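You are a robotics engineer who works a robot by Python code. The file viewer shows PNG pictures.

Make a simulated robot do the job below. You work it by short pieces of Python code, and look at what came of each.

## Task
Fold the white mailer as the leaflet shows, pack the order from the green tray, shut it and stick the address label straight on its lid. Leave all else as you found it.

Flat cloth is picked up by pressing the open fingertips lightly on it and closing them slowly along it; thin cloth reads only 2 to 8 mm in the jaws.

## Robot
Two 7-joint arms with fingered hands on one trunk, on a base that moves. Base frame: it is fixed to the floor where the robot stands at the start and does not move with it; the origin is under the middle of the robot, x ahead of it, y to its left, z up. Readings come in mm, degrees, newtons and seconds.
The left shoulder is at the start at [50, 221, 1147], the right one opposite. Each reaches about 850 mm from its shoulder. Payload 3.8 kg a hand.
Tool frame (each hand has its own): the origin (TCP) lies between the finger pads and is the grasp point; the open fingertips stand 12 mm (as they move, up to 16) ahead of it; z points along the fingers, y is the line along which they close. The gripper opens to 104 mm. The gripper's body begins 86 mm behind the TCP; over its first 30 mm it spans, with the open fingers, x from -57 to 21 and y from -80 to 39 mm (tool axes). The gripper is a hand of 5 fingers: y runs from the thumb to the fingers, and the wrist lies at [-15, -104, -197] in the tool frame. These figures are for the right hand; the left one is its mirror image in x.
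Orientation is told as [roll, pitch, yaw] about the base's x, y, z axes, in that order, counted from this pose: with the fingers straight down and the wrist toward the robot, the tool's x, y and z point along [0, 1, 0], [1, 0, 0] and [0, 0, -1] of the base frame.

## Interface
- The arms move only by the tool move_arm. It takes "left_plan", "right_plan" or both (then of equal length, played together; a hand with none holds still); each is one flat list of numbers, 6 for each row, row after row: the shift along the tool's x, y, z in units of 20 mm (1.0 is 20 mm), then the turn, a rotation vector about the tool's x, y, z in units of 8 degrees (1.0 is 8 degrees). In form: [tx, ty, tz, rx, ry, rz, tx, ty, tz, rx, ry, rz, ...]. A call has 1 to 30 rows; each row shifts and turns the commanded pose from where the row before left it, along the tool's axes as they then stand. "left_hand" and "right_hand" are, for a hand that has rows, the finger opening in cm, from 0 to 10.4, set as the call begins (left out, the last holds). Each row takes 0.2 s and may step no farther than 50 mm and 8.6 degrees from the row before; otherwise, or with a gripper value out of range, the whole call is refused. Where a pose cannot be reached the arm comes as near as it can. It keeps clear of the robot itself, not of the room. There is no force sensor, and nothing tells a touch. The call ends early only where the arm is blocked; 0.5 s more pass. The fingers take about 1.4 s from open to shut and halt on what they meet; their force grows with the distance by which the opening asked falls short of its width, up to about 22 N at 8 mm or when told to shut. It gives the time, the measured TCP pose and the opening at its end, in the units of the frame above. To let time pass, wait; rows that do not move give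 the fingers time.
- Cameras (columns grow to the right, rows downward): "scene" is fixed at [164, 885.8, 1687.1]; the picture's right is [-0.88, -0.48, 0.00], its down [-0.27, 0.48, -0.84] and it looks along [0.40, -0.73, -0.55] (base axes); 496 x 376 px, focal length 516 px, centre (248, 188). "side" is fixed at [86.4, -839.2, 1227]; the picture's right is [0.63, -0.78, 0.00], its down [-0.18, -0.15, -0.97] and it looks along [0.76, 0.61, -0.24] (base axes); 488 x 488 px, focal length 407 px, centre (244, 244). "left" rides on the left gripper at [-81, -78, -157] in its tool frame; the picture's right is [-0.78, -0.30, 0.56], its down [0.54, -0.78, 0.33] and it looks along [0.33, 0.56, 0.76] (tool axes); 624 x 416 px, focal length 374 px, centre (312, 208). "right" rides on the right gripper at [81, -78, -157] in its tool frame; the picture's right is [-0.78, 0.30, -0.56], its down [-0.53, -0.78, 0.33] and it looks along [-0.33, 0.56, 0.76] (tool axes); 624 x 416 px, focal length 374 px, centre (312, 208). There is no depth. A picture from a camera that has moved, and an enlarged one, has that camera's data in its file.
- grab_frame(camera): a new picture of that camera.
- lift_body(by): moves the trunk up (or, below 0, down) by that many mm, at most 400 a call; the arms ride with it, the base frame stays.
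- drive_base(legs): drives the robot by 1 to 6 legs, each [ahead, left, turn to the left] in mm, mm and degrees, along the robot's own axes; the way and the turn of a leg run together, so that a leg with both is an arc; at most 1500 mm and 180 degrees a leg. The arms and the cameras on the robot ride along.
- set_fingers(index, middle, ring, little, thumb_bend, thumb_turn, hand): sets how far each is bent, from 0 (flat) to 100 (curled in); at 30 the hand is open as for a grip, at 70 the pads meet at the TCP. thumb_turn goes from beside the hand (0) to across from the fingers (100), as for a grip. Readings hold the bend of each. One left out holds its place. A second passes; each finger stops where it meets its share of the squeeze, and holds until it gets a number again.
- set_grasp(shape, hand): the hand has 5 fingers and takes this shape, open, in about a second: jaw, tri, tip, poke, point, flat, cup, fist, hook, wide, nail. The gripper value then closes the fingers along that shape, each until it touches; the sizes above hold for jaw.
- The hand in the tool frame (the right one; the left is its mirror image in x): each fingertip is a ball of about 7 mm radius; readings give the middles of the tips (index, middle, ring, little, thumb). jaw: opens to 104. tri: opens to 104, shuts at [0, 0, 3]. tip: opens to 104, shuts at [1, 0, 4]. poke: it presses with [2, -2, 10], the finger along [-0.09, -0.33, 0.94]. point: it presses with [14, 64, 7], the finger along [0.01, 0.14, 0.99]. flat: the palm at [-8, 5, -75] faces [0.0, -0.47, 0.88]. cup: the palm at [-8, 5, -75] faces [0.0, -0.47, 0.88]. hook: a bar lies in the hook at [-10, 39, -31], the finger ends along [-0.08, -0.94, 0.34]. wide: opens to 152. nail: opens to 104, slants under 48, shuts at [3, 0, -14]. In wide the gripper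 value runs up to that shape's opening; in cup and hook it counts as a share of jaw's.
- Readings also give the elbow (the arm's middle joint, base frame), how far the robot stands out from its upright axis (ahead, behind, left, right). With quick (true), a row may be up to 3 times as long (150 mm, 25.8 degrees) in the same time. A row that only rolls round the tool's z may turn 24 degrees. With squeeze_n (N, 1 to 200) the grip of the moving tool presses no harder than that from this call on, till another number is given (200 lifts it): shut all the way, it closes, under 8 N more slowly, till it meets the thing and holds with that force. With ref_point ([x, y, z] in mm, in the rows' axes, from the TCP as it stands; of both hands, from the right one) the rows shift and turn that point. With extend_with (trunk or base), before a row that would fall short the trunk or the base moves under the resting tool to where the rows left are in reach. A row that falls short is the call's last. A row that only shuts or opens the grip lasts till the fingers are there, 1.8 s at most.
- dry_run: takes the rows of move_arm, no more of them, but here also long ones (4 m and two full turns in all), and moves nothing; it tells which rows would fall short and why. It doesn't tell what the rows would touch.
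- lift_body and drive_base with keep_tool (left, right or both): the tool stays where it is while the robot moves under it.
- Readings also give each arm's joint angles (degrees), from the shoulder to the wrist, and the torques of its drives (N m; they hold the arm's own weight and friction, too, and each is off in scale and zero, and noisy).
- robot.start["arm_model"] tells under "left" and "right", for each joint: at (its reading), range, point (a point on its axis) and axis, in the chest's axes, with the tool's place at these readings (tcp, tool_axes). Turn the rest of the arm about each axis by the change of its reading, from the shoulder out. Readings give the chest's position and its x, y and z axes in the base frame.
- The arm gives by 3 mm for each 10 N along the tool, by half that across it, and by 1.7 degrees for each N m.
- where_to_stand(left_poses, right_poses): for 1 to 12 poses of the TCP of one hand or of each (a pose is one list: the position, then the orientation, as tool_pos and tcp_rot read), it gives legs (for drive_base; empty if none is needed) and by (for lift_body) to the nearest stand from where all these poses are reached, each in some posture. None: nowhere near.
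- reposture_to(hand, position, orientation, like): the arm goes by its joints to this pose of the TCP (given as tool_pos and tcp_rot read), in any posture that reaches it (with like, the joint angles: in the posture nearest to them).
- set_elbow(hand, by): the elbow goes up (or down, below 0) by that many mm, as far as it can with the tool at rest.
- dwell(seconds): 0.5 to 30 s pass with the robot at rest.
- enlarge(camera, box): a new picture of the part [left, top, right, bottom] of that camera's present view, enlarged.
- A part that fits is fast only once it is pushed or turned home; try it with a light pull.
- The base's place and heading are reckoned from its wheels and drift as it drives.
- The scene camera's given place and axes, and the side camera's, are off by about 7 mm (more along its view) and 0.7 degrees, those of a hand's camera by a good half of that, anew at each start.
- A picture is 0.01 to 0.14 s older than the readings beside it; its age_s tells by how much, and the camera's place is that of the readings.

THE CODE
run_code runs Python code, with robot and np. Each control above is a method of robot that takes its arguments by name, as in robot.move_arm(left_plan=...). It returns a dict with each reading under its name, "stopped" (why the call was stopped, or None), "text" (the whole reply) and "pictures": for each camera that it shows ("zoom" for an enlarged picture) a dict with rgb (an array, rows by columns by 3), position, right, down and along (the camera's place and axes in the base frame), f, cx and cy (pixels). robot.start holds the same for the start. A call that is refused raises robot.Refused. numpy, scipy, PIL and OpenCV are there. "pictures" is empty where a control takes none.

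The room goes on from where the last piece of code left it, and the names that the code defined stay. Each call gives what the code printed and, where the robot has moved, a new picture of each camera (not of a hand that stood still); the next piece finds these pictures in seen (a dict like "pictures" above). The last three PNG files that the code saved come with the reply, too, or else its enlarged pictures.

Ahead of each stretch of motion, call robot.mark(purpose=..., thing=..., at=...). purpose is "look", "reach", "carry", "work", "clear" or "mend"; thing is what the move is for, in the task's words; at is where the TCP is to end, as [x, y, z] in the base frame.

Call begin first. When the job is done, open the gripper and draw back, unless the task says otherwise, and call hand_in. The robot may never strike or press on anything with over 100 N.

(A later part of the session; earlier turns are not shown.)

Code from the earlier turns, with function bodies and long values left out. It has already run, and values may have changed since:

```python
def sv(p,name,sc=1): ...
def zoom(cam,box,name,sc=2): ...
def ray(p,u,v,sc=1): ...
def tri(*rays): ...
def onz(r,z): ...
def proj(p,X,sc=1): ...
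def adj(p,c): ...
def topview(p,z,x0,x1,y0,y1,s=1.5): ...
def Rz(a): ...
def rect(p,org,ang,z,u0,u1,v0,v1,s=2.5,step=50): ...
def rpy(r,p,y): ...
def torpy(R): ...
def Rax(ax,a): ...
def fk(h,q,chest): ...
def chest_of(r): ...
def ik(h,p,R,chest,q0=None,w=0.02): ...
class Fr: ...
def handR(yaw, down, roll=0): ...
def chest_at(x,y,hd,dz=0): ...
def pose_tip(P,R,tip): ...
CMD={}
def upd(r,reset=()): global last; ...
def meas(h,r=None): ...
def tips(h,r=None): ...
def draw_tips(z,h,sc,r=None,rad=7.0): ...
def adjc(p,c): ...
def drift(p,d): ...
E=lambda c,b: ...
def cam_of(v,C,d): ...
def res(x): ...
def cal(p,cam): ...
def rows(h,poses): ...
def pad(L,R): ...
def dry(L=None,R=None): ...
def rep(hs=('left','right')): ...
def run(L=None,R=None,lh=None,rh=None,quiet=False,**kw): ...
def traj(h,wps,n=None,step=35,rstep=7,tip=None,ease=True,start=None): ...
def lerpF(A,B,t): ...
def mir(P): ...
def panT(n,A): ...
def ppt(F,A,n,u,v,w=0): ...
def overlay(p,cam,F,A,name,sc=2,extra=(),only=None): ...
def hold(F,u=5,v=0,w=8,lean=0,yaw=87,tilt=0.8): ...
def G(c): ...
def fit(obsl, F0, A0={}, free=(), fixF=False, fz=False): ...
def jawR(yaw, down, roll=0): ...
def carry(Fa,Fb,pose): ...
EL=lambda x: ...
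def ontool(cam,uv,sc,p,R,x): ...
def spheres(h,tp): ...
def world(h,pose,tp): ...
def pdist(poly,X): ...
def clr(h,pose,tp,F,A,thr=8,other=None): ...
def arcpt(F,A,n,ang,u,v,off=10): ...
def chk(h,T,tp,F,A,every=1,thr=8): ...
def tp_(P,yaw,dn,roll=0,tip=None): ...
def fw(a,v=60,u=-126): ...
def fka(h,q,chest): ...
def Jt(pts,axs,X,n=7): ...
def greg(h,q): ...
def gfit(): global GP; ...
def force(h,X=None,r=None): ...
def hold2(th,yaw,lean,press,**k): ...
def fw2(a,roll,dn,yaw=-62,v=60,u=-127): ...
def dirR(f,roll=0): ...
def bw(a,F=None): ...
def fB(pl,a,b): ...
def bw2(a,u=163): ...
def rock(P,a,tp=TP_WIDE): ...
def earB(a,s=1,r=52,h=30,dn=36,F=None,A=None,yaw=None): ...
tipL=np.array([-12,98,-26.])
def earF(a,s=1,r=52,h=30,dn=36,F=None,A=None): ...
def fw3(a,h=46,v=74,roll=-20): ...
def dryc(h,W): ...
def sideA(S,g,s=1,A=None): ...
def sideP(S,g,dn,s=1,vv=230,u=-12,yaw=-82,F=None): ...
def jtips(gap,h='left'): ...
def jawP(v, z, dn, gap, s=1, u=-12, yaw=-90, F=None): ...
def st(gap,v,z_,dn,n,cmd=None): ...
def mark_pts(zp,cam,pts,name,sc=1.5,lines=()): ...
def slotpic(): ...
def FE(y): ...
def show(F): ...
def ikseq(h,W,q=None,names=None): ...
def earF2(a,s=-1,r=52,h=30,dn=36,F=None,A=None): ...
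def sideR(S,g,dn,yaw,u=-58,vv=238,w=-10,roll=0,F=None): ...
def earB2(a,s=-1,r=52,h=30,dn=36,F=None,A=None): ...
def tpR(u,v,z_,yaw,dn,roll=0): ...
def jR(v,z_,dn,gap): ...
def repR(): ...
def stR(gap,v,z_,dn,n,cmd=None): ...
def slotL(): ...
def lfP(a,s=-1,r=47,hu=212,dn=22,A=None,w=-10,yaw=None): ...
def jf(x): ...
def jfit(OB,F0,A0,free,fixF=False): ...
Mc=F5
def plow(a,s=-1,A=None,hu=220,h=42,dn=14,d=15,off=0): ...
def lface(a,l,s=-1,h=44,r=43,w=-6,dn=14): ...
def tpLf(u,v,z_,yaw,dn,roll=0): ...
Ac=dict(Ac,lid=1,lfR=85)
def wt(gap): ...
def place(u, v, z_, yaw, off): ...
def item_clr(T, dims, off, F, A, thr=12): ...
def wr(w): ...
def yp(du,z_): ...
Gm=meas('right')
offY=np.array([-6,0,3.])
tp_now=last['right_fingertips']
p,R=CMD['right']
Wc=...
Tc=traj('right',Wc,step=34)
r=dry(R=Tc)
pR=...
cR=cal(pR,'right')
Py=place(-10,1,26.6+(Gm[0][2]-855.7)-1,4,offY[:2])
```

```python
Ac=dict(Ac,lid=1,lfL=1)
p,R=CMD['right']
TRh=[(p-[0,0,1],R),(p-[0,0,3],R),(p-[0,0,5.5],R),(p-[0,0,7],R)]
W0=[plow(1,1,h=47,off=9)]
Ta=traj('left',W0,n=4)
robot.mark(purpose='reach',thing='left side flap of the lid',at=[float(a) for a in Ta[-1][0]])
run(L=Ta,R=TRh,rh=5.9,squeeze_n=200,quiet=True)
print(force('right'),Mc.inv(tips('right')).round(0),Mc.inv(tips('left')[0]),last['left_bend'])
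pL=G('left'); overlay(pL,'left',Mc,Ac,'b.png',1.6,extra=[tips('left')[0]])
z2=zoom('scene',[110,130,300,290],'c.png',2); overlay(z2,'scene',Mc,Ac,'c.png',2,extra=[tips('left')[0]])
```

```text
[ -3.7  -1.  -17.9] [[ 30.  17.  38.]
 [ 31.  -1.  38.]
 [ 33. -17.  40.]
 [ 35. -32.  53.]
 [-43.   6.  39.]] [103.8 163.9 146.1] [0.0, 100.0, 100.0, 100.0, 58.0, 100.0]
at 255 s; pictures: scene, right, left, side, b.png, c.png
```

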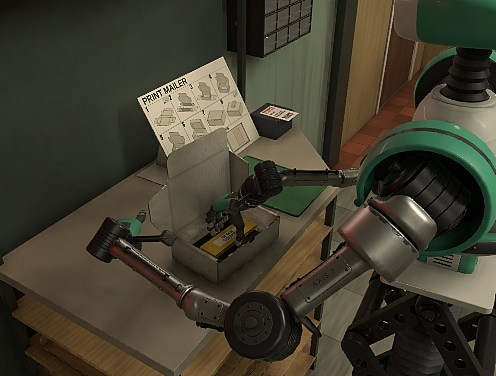

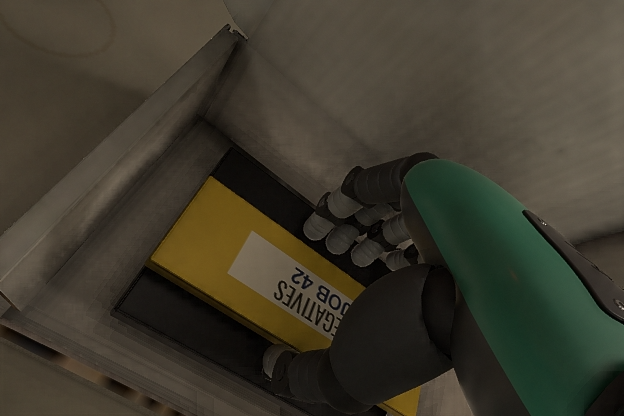

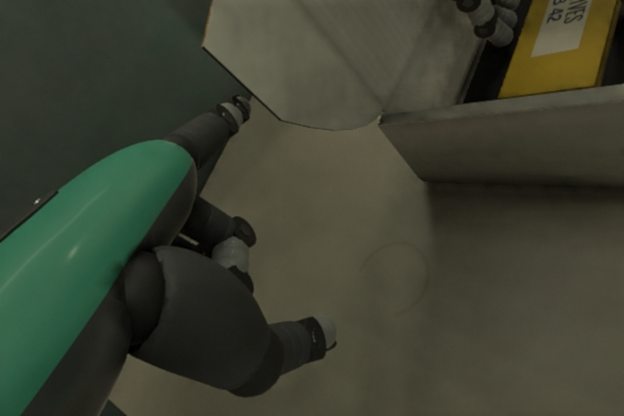

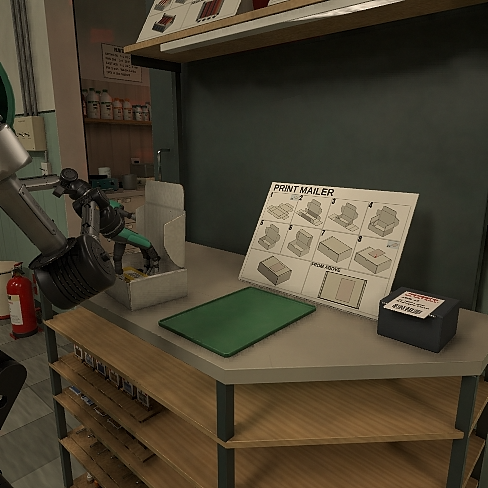

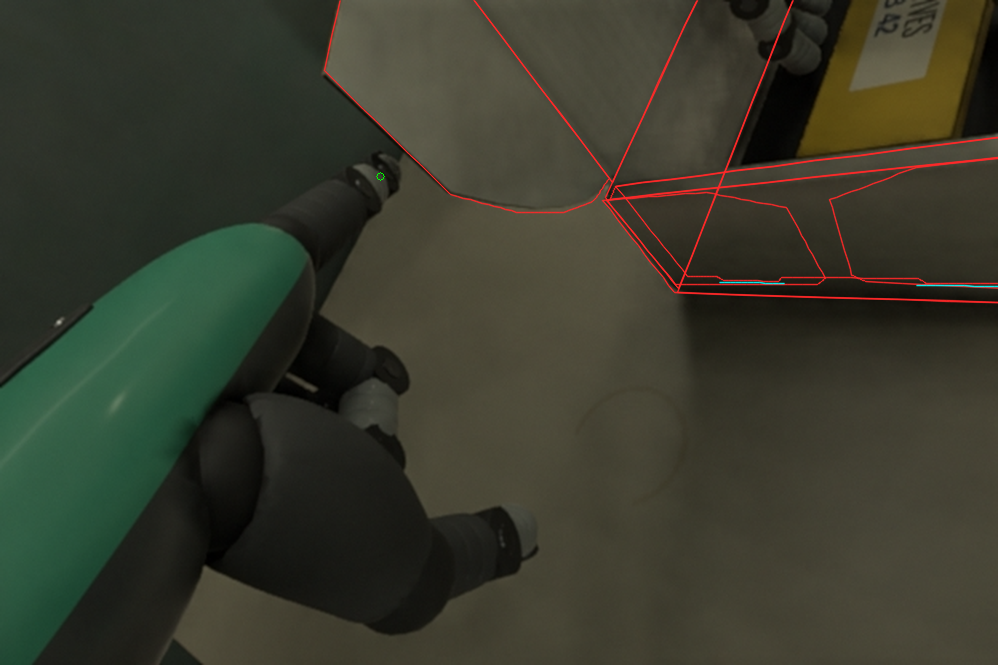

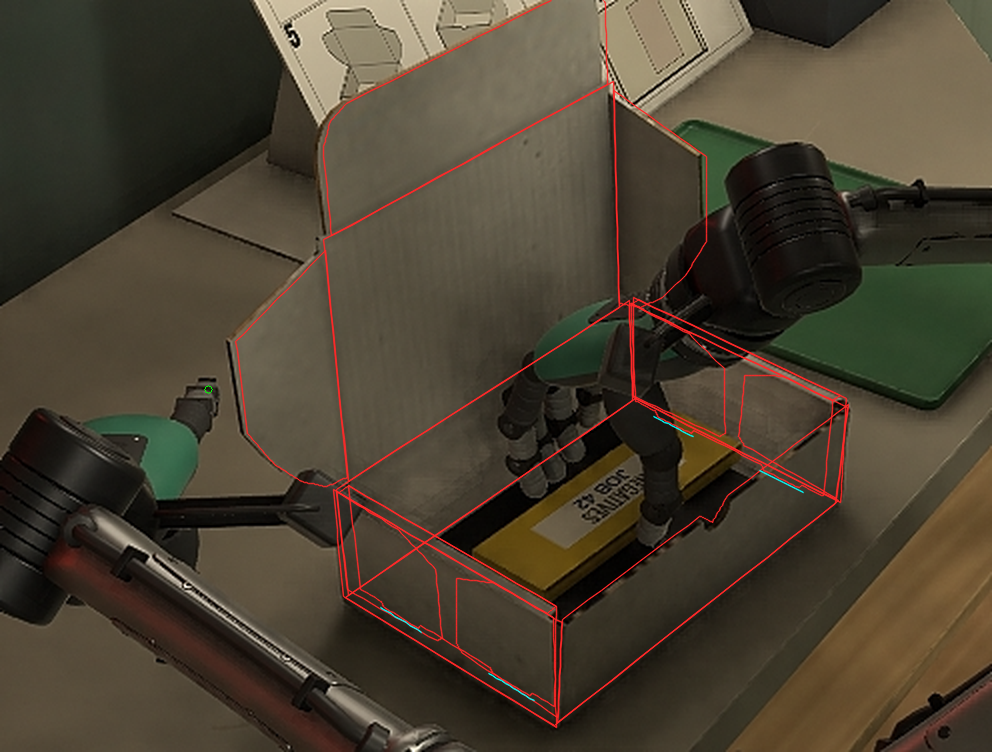

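```python
W=[plow(a,1,A=dict(Ac,lid=l),h=h) for a,l,h in((3,2,47),(12,5,46),(25,8,44),(37,9,42),(50,8,42),(58,7,42))]
T=traj('left',W,step=9,tip=tipL); print(len(T))
robot.mark(purpose='work',thing='left side flap of the lid',at=[float(a) for a in T[-1][0]])
run(L=T,quiet=True)
print(last['t'],Mc.inv(tips('left')[0]),force('left',tipL),force('right'),last['left_bend'])
A=dict(Ac,lfL=46,lid=11)
pL=G('left'); overlay(pL,'left',Mc,A,'b.png',1.6,extra=[tips('left')[0]])
z2=zoom('scene',[110,130,300,290],'c.png',2); overlay(z2,'scene',Mc,A,'c.png',2,extra=[tips('left')[0]])
```

```text
10
257.0 [ 40.9 136.3 148.1] [-0.8 -2.2  0.4] [  2.5  -1.2 -18.4] [0.0, 100.0, 100.0, 100.0, 58.0, 100.0]
at 257 s; pictures: scene, right, left, side, b.png, c.png
```

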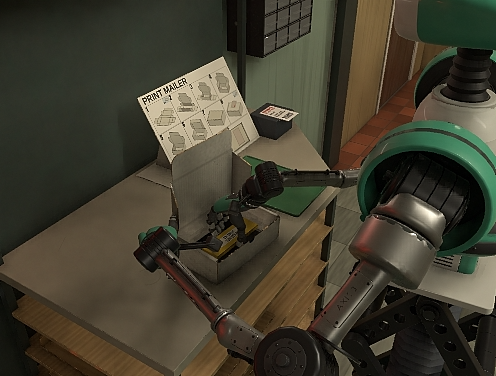

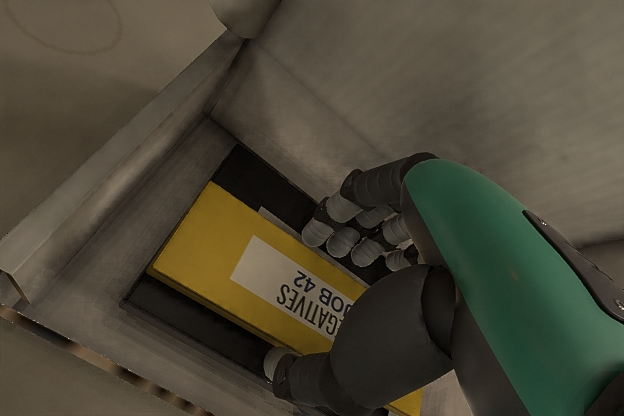

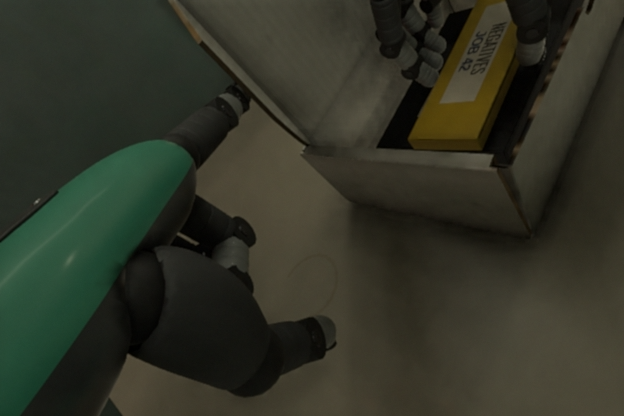

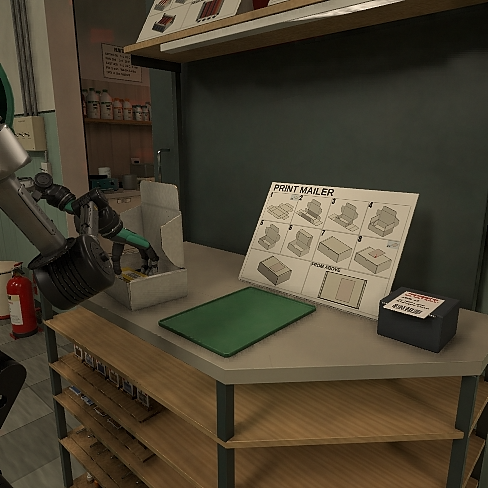

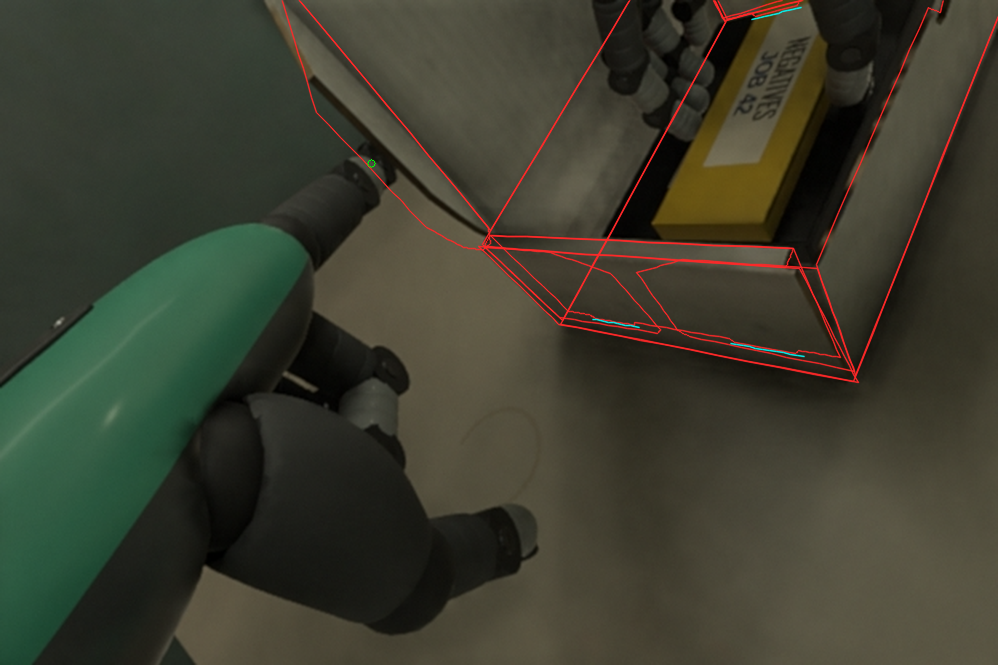

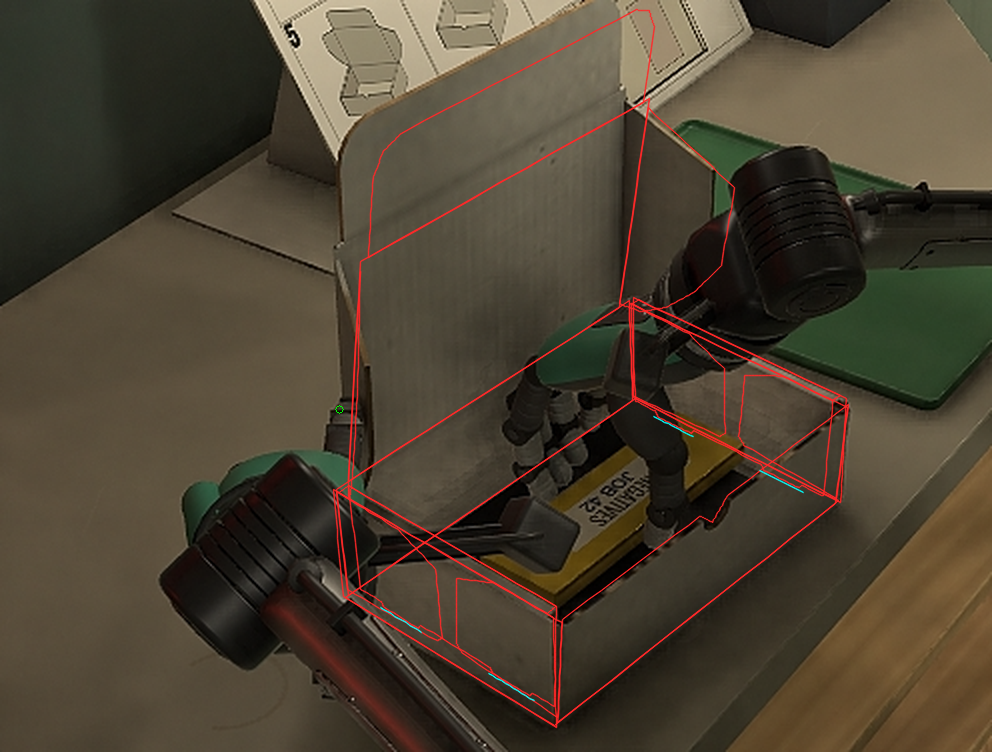

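```python
OB=[(pL,'left',1.6,'lfL',(260,165,0),(317,76)),(pL,'left',1.6,'lfL',(207,165,0),(436,198)),(z2,'scene',2,'lfR',(260,-165,0),(714,170)),(z2,'scene',2,'lid',(287,105,0),(337,245)),(z2,'scene',2,'lid',(287,-105,0),(624,92)),(z2,'scene',2,'lfL',(260,165,0),(368,368))]
F6,A6=jfit(OB,Mc,dict(Ac,lid=5,lfL=60),('lid','lfL','lfR'),fixF=True)
Rp,tp0=panT('lfL',A6); print('tip in flap coords',(Mc.inv(tips('left')[0])-tp0)@Rp, 'cmd',(Mc.inv(CMD['left'][0]+CMD['left'][1]@tipL)-tp0)@Rp)
print(Mc.inv(tips('right')).round(0),last['chest position'])
```

```text
F [694.4   9.7] -10.8 {'lid': 5.1, 'lfL': 58.0, 'lfR': 88.1} res [-1. -2. -1. -2.  1.  1.  2.  3.  4. -5. -1. -1.]
tip in flap coords [223.4 147.6 -10.3] cmd [214.9 152.1  -8.7]
[[ 22.  16.  37.]
 [ 25.   0.  39.]
 [ 29. -16.  40.]
 [ 32. -32.  53.]
 [-46.   6.  38.]] [202.1, 8.5, 1284.1]
at 257 s; pictures: none, as the robot has not moved
```

```python
W=[lface(a,l,1,h=h,r=46,w=-8) for a,l,h in((70,5,43),(85,5,45),(100,4,47),(113,2,50),(126,0,52))]
T=traj('left',W,step=9,tip=tipL); print(len(T))
chk('left',T[-1:],last['left_fingertips'],Mc,dict(Ac,lid=0,lfL=126))
run(L=T,quiet=True)
print(last['t'],Mc.inv(tips('left')[0]),force('left',tipL),force('right'),last['left_bend'])
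A=dict(Ac,lfL=124,lid=-2)
pL=G('left'); overlay(pL,'left',Mc,A,'b.png',1.6,extra=[tips('left')[0]])
z2=zoom('scene',[110,130,300,290],'c.png',2); overlay(z2,'scene',Mc,A,'c.png',2,extra=[tips('left')[0]])
```

```text
8
0 ['lfL:index 6', 'lfL:index_tip -4']
259.4 [ 39.   87.5 142.5] [ 0.6 -1.1 -0.2] [  1.8  -0.8 -17.8] [3.0, 100.0, 100.0, 100.0, 58.0, 100.0]
at 260 s; pictures: scene, left, side, b.png, c.png
```

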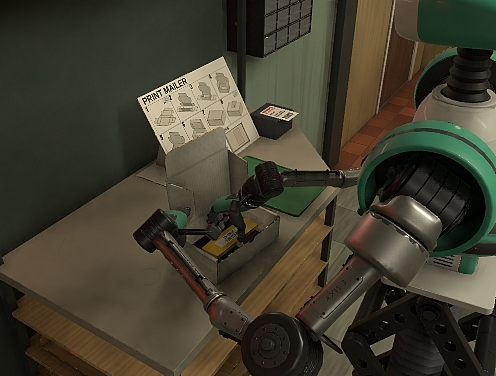

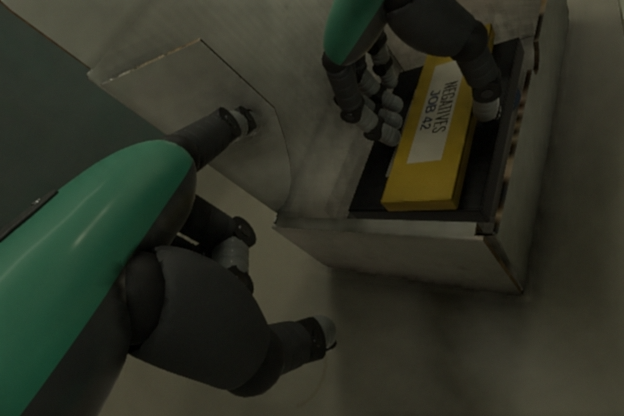

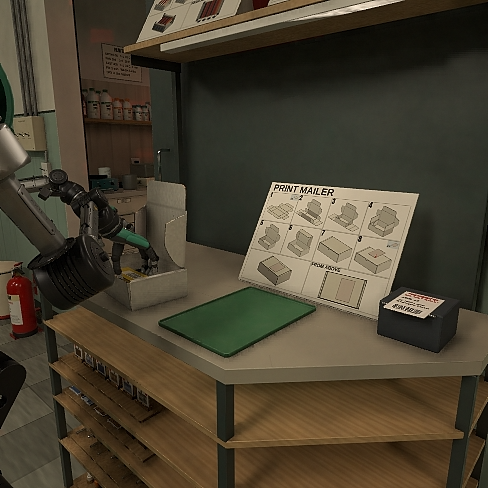

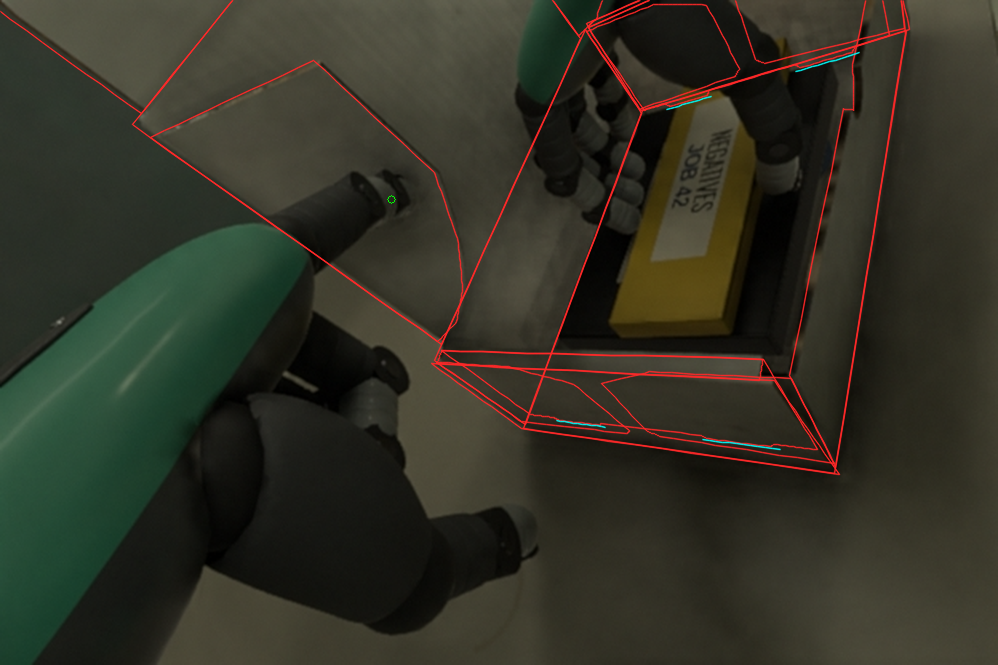

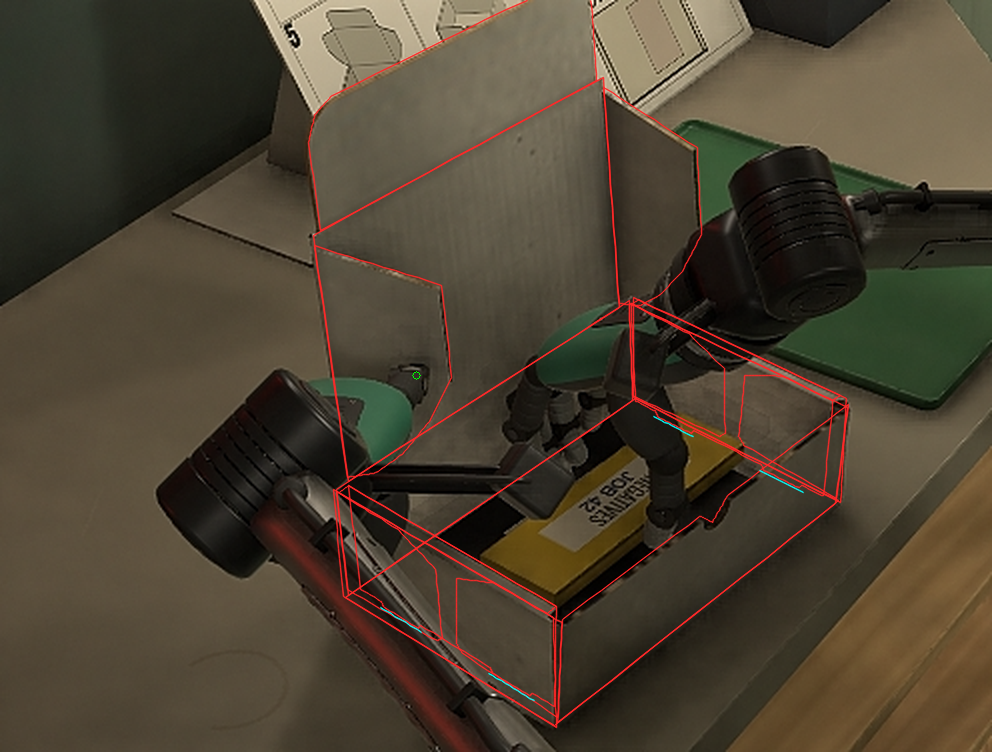

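```python
Ac=dict(Ac,lid=1,lfL=85,lfR=86)
ch=chest_of(last)
def tuckP(psi,th,dn,r=46,v=8,w=-1.5):
    A=dict(Ac,lid=th,tuck=psi); R=jawR(Mc.ang,dn)
    return pose_tip(ppt(Mc,A,'tuck',287+r,v,w),R,np.array([0,0,3.]))
TQ=[(0,1,82),(15,2,73),(35,2,58),(55,2,42),(75,3,26),(93,4,11),(106,5,2),(98,14,1),(88,24,0)]
WT=[tuckP(*x) for x in TQ]
p,R=CMD['right']
Wup=[(p+[0,0,45],R),(Mc.p(-18,8,150),jawR(Mc.ang+2,88)),(Mc.p(0,8,265),jawR(Mc.ang,84)),(Mc.p(42,8,303),jawR(Mc.ang,82)),(WT[0][0]+[0,0,30]+Mc.R@np.array([-4,0,0]),WT[0][1]),WT[0]]
TR=[(p,R)]*2+traj('right',Wup,step=38); print(len(TR))
chk('right',TR[3:],jtips(52,'right'),Mc,Ac,thr=12)
for x,w in zip(TQ,WT): print(x,Mc.inv(w[0]).round(0),wr(w).round(0),[s for s in clr('right',w,jtips(3,'right'),Mc,dict(Ac,lid=x[1],tuck=x[0]),12) if 'tuck' not in s or '_tip' not in s])
dryc('right',Wup+WT[1:])
ikseq('right',Wup+WT[1:])
WL=[tpLf(29,110,143,-52,14),tpLf(22,140,152,-56,18),tpLf(50,160,190,-80,33)]
TL=traj('left',WL,step=22,tip=tipL); print(len(TL)); chk('left',TL[2:],last['left_fingertips'],Mc,Ac,thr=12)
```

```text
13
(0, 1, 82) [ 80.   8. 262.] [ 644.   12. 1296.] ['tuck:index 7', 'tuck:middle 9', 'tuck:ring 8', 'tuck:little 3', 'tuck:thumb 2']
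(15, 2, 73) [ 65.   8. 261.] [ 602.   20. 1272.] ['tuck:index 8', 'tuck:middle 9', 'tuck:ring 9', 'tuck:little 5', 'tuck:thumb 1']
(35, 2, 58) [ 49.   8. 255.] [ 552.   30. 1219.] ['tuck:index 8', 'tuck:middle 9', 'tuck:ring 10', 'tuck:little 7', 'tuck:thumb -0']
(55, 2, 42) [ 37.   8. 243.] [ 517.   36. 1151.] ['tuck:index 8', 'tuck:middle 10', 'tuck:ring 10', 'tuck:little 8', 'tuck:thumb -1']
(75, 3, 26) [ 26.   8. 227.] [ 500.   39. 1073.] ['tuck:index 9', 'tuck:middle 10', 'tuck:ring 11', 'tuck:little 10', 'tuck:thumb -3']
(93, 4, 11) [ 22.   8. 211.] [ 505.   39. 1000.] ['tuck:index 9', 'tuck:middle 9', 'tuck:ring 11', 'tuck:little 11', 'tuck:thumb -4']
(106, 5, 2) [ 21.   8. 200.] [517.  36. 956.] ['tuck:index 9', 'tuck:middle 9', 'tuck:ring 11', 'tuck:thumb -5']
(98, 14, 1) [ -1.   8. 196.] [497.  40. 948.] ['tuck:index 9', 'tuck:middle 9', 'tuck:ring 11', 'tuck:thumb -5']
(88, 24, 0) [-25.   8. 189.] [475.  44. 938.] ['tuck:index 9', 'tuck:middle 9', 'tuck:ring 11', 'tuck:thumb -5']
every row is in reach
0 [685.  19. 927.] [ 29.  11. -51. 103.  -3. -92.  58.] err 0.0 sw 434
1 [ 678.   21. 1003.] [  34.    9.  -49.  110.   -3. -104.   57.] err 0.0 sw 406
2 [ 696.   18. 1118.] [  36.   -9.  -36.  111.  -20. -113.   37.] err 0.0 sw 403
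3 [ 737.   10. 1156.] [  44.  -10.  -31.  104.  -18. -111.   35.] err 0.0 sw 431
4 [ 771.    3. 1145.] [  46.   -9.  -29.   97.  -16. -106.   34.] err 0.0 sw 455
5 [ 775.    3. 1115.] [  43.   -8.  -30.   97.  -16. -102.   36.] err 0.0 sw 456
6 [ 759.    6. 1114.] [ 37.  -4. -36. 105. -22. -98.  39.] err 0.0 sw 425
7 [ 744.    8. 1108.] [ 30.   3. -45. 113. -34. -89.  48.] err 0.0 sw 395
8 [ 732.   11. 1096.] [ 26.  10. -55. 114. -51. -81.  62.] err 0.0 sw 390
9 [ 722.   13. 1080.] [ 26.  16. -65. 108. -70. -79.  79.] err 0.0 sw 414
10 [ 717.   13. 1064.] [ 28.  17. -72.  96. -86. -83.  94.] err 0.0 sw 458
11 [ 717.   14. 1053.] [ 30.  15. -75.  87. -95. -87. 103.] err 0.0 sw 492
12 [ 695.   18. 1049.] [ 28.  15. -77.  88. -97. -89. 102.] err 0.0 sw 488
13 [ 671.   22. 1042.] [  26.   15.  -79.   88. -100.  -92.  102.] err 0.0 sw 487
8
at 260 s; pictures: scene, side
```

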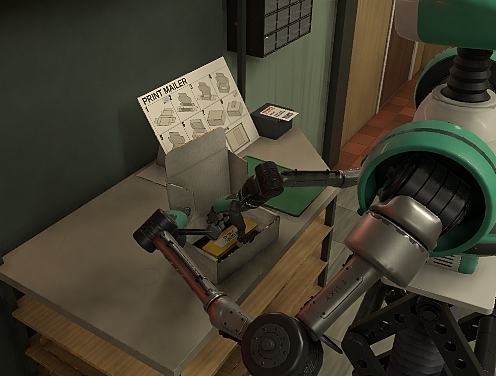

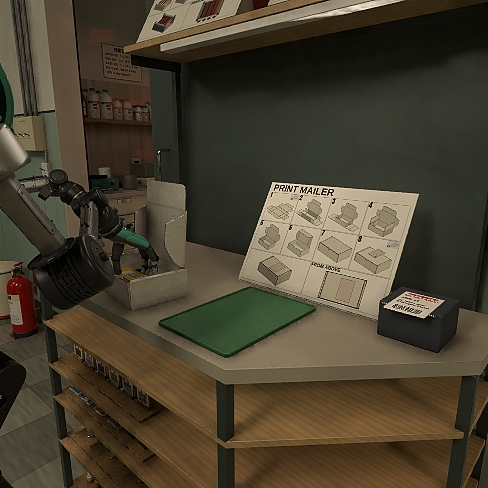

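```python
TQ=[(0,1,76),(15,2,66),(35,2,50),(55,2,34),(75,3,17),(93,4,1),(106,4,-9),(97,13,-9),(86,22,-8)]
WT=[tuckP(*x,r=48) for x in TQ]
Wup=[(p+[0,0,45],R),(Mc.p(-16,8,150),jawR(Mc.ang+2,84)),(Mc.p(2,8,255),jawR(Mc.ang,76)),(Mc.p(40,8,296),jawR(Mc.ang,74)),(WT[0][0]+[0,0,26]+Mc.R@np.array([-6,0,0]),WT[0][1]),WT[0]]
TR=[(p,R)]*2+traj('right',Wup,step=38)
chk('right',TR[3:],jtips(55,'right'),Mc,Ac,thr=12)
dryc('right',Wup+WT[1:])
robot.mark(purpose='reach',thing='tuck flap of the lid',at=[float(a) for a in WT[0][0]])
r=dry(L=TL,R=TR)
if 'every row' in r['text']:
    run(L=TL,R=TR); print(Mc.inv(tips('right')).round(0),last['right_finger_gap'])
    z2=zoom('scene',[110,100,300,290],'c.png',2); overlay(z2,'scene',Mc,Ac,'c.png',2)
    pR=G('right'); overlay(pR,'right',Mc,Ac,'a.png',1.6)
    zs=zoom('side',[70,140,250,320],'b.png',2); overlay(zs,'side',Mc,Ac,'b.png',2)
```

```text
every row is in reach
13 rows: every row is in reach
left fingertips at the last pose, as now bent (base frame): [[776.0, 161.0, 1038.0], [799.0, 258.0, 1085.0], [813.0, 260.0, 1090.0], [825.0, 259.0, 1094.0], [790.0, 281.0, 1025.0]]
right fingertips at the last pose, as now bent (base frame): [[808.0, 1.0, 1123.0], [808.0, -15.0, 1124.0], [805.0, -31.0, 1127.0], [801.0, -47.0, 1139.0], [741.0, 9.0, 1106.0]]
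t 262.6 chest [204.3, 7.5, 1285.0]
left pos [ 788.6  255.7 1026.8] rpy [  0.    5.  -90.6] err [ 1.8 -1.6  1.2] [ 0.  -0.   0.2] gap 109.8 
   q [65.3, 31.1, -42.5, 54.4, 83.7, -95.0, -77.4] tq [18.62, 0.04, 4.26, 3.59, 0.47, -0.23, -0.16] elb [478.6, 367.5, 1187.8] 
   tips [[-12.1, 95.9, -24.6], [10.1, -7.7, -58.3], [23.0, -9.7, -63.3], [36.2, -9.6, -66.7], [-0.3, -25.1, 3.1]]
right pos [ 776.     1.9 1119.3] rpy [ -0.1 -14.  -11. ] err [ 1.4 -0.7  2. ] [-0.1  0.  -0.3] gap 58.3 
   q [49.2, 5.5, -43.6, 101.1, -5.0, -101.8, 50.6] tq [11.29, 0.31, 7.87, 4.73, -0.48, 0.68, -0.02] elb [480.7, -216.9, 1099.9] 
   tips [[6.3, 36.1, 3.5], [-11.1, 36.4, 3.3], [-27.1, 37.5, 1.1], [-42.9, 38.8, -11.7], [-0.4, -36.7, 3.5]]
[[118.  14. 272.]
 [118.  -4. 272.]
 [118. -20. 274.]
 [116. -35. 287.]
 [ 47.   7. 254.]] 58.3
at 263 s; pictures: scene, right, left, side, c.png, a.png, b.png
```

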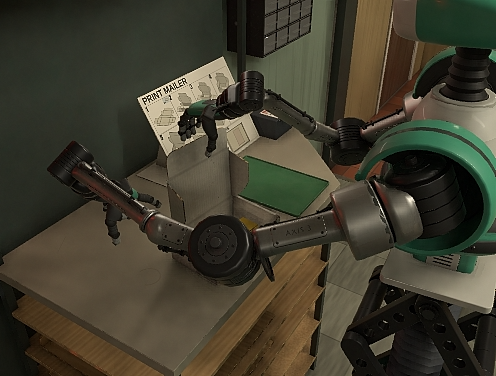

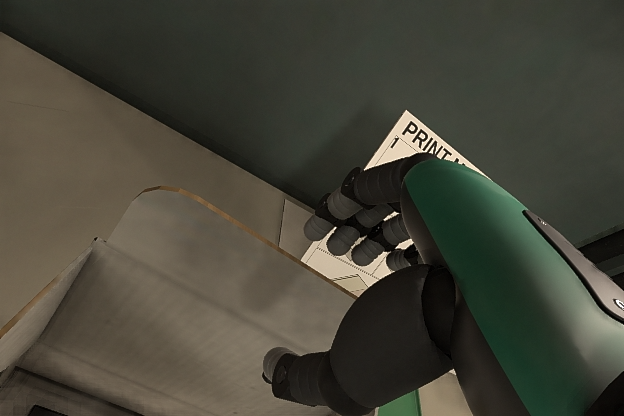

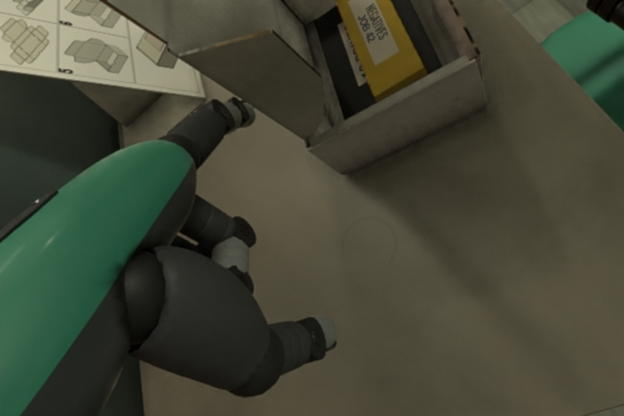

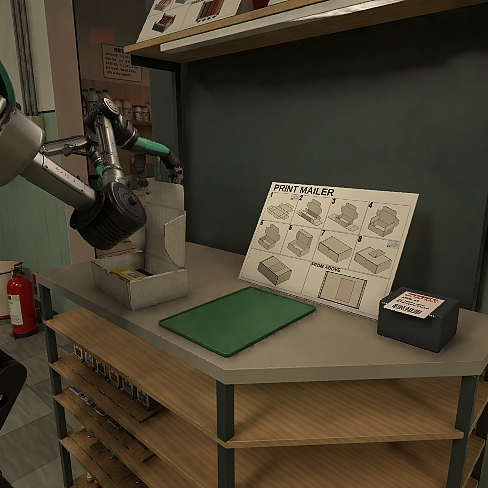

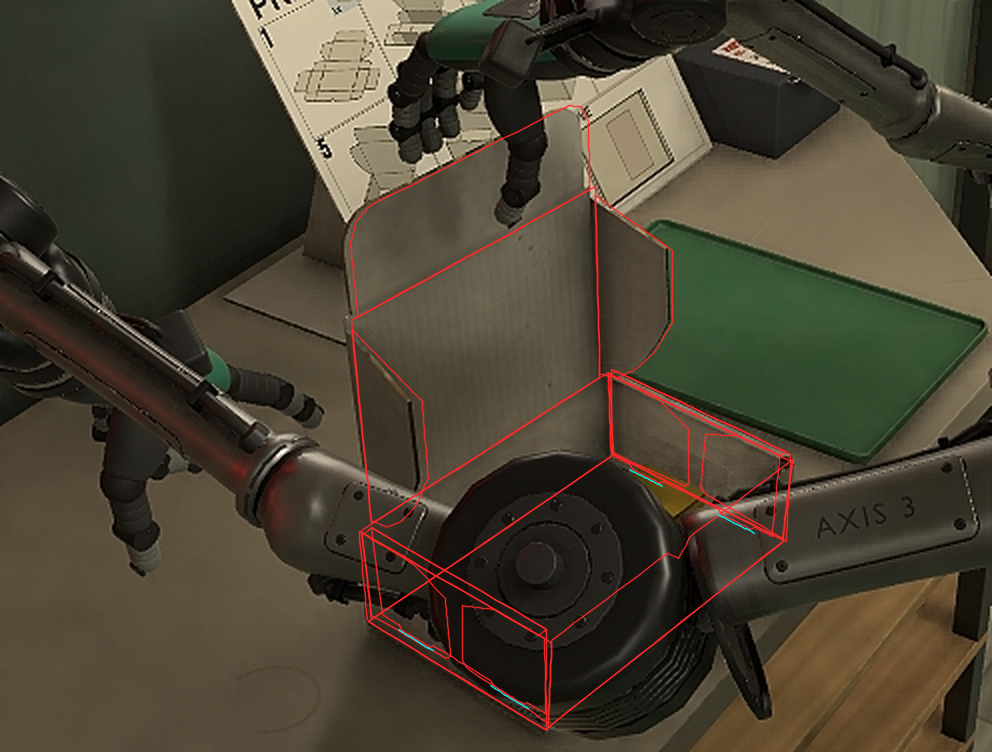

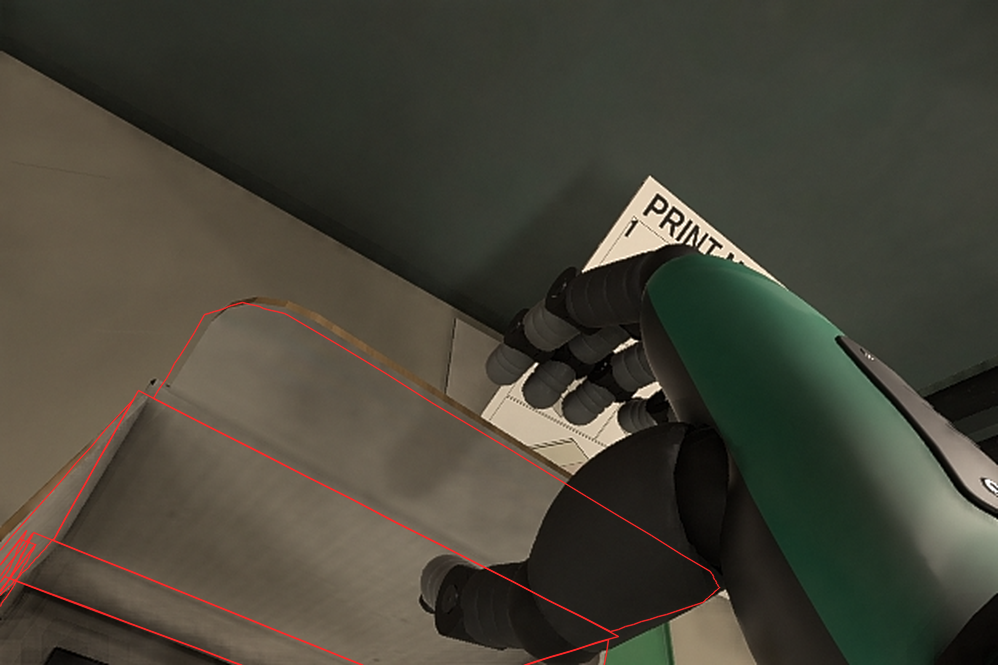

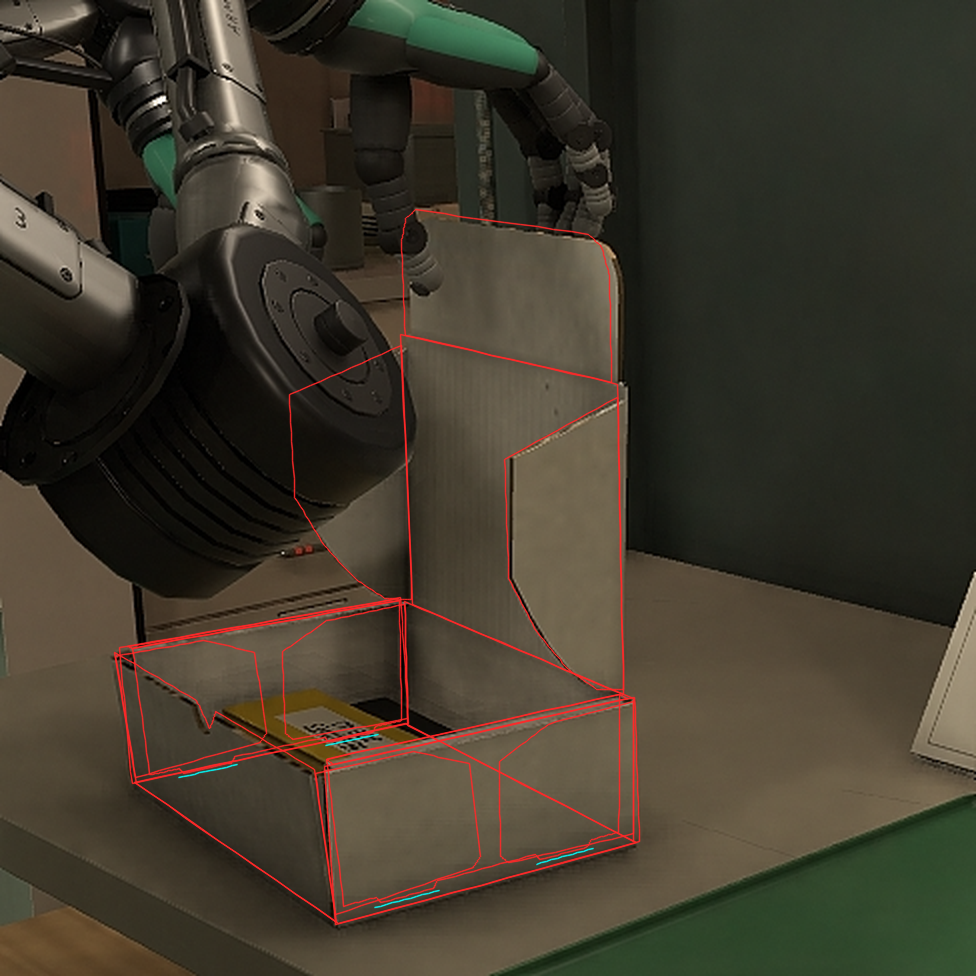

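```python
pL=G('left')
zl=zoom('left',[160,0,500,190],'a.png',1.8)
OB=[(pL,'left',1,'lfL',(260,165,0),(272,31)),(pL,'left',1,'lfL',(207,165,0),(321,75)),(z2,'scene',2,'lfL',(260,165,0),(413,401)),(z2,'scene',2,'lfL',(207,165,0),(416,485)),(z2,'scene',2,'lfR',(260,-165,0),(666,249)),(zs,'side',2,'lfR',(260,-165,0),(511,459)),(zs,'side',2,'lid',(287,-105,0),(622,383)),(z2,'scene',2,'lid',(287,105,0),(349,317)),(pR,'right',1.6,'lid',(287,105,0),(149,385))]
F6,A6=jfit(OB,Mc,Ac,('lid','lfL','lfR'),fixF=True)
overlay(zl,'left',Mc,A6,'b.png',1.8)
```

```text
F [694.4   9.7] -10.8 {'lid': -0.3, 'lfL': 79.5, 'lfR': 86.4} res [ 2. -1.  2.  3. -3.  1.  2. -5.  3. -1. -1. -3.  2.  1. -2.  2. -5. -2.]
at 263 s; pictures: a.png, b.png
```

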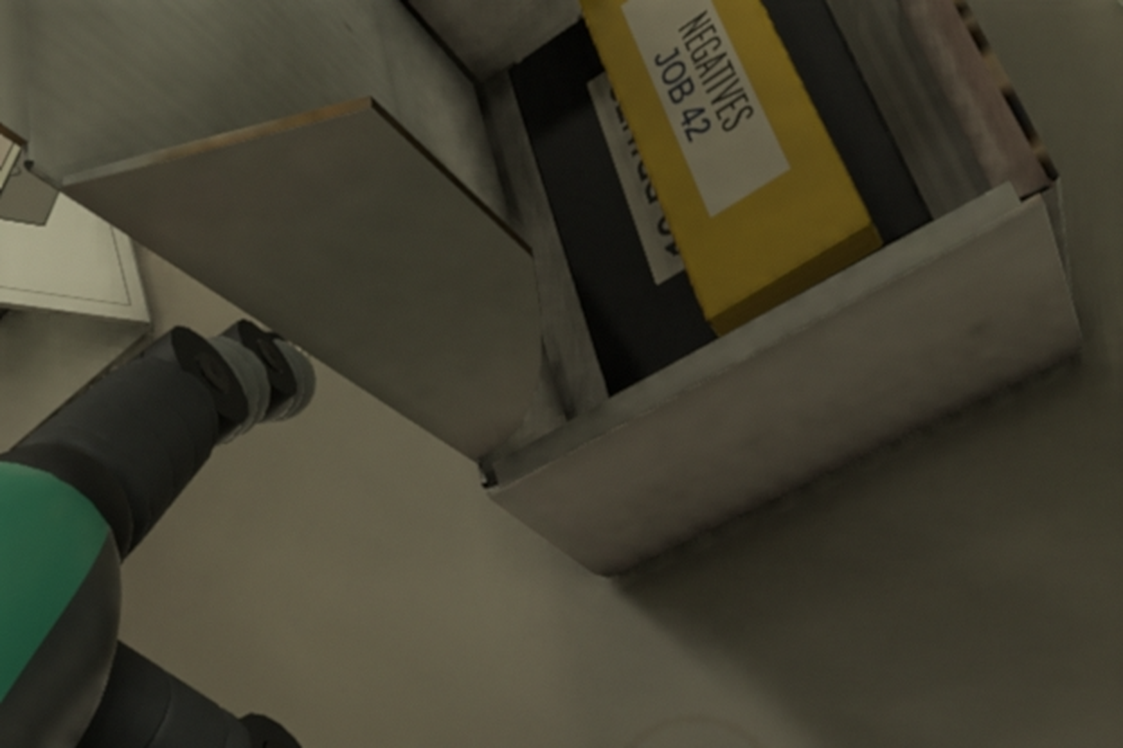

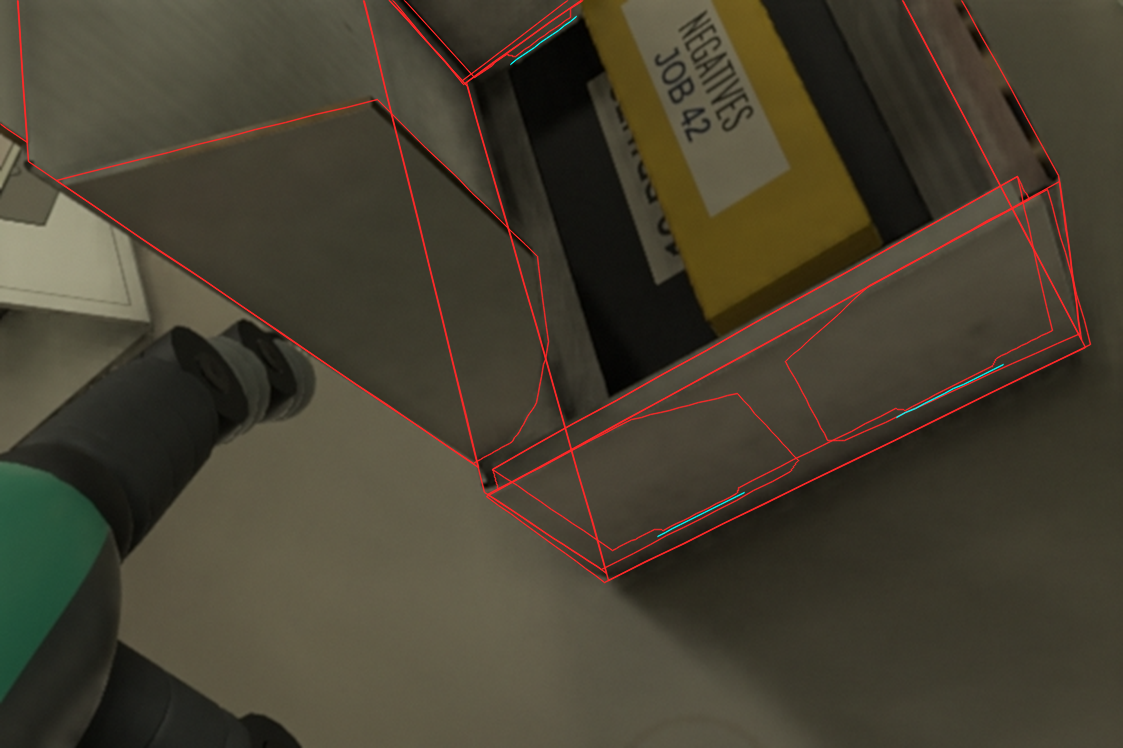

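```python
rep()
ps=G('side'); pr=G('right'); pl=G('left'); pc=G('scene')
sv(ps,'s1.png',2); sv(pr,'s2.png',1.5); sv(pl,'s3.png',1.5)
print(TQ, len(WT))
for w in WT: print(np.round(Mc.inv(w[0]),0), np.round(torpy(w[1]),0))
```

```text
left pos [ 788.6  255.7 1026.8] rpy [  0.    5.  -90.6] err [ 1.8 -1.6  1.2] [ 0.  -0.   0.2] gap 109.8 
   q [65.3, 31.1, -42.5, 54.4, 83.7, -95.0, -77.4] tq [18.62, 0.04, 4.26, 3.59, 0.47, -0.23, -0.16] elb [478.6, 367.5, 1187.8] 
   tips [[-12.1, 95.9, -24.6], [10.1, -7.7, -58.3], [23.0, -9.7, -63.3], [36.2, -9.6, -66.7], [-0.3, -25.1, 3.1]]
right pos [ 776.     1.9 1119.3] rpy [ -0.1 -14.  -11. ] err [ 1.4 -0.7  2. ] [-0.1  0.  -0.3] gap 58.3 
   q [49.2, 5.5, -43.6, 101.1, -5.0, -101.8, 50.6] tq [11.29, 0.31, 7.87, 4.73, -0.48, 0.68, -0.02] elb [480.7, -216.9, 1099.9] 
   tips [[6.3, 36.1, 3.5], [-11.1, 36.4, 3.3], [-27.1, 37.5, 1.1], [-42.9, 38.8, -11.7], [-0.4, -36.7, 3.5]]
[(0, 1, 76), (15, 2, 66), (35, 2, 50), (55, 2, 34), (75, 3, 17), (93, 4, 1), (106, 4, -9), (97, 13, -9), (86, 22, -8)] 9
[ 80.   8. 264.] [  0. -14. -11.]
[ 64.   8. 263.] [  0. -24. -11.]
[ 48.   8. 256.] [ -0. -40. -11.]
[ 35.   8. 244.] [  0. -56. -11.]
[ 24.   8. 227.] [ -0. -73. -11.]
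[ 20.   8. 211.] [ -0. -89. -11.]
[ 22.   8. 199.] [-180.  -81.  169.]
[ -1.   8. 197.] [-180.  -81.  169.]
[-23.   8. 193.] [-180.  -82.  169.]
at 263 s; pictures: s1.png, s2.png, s3.png
```

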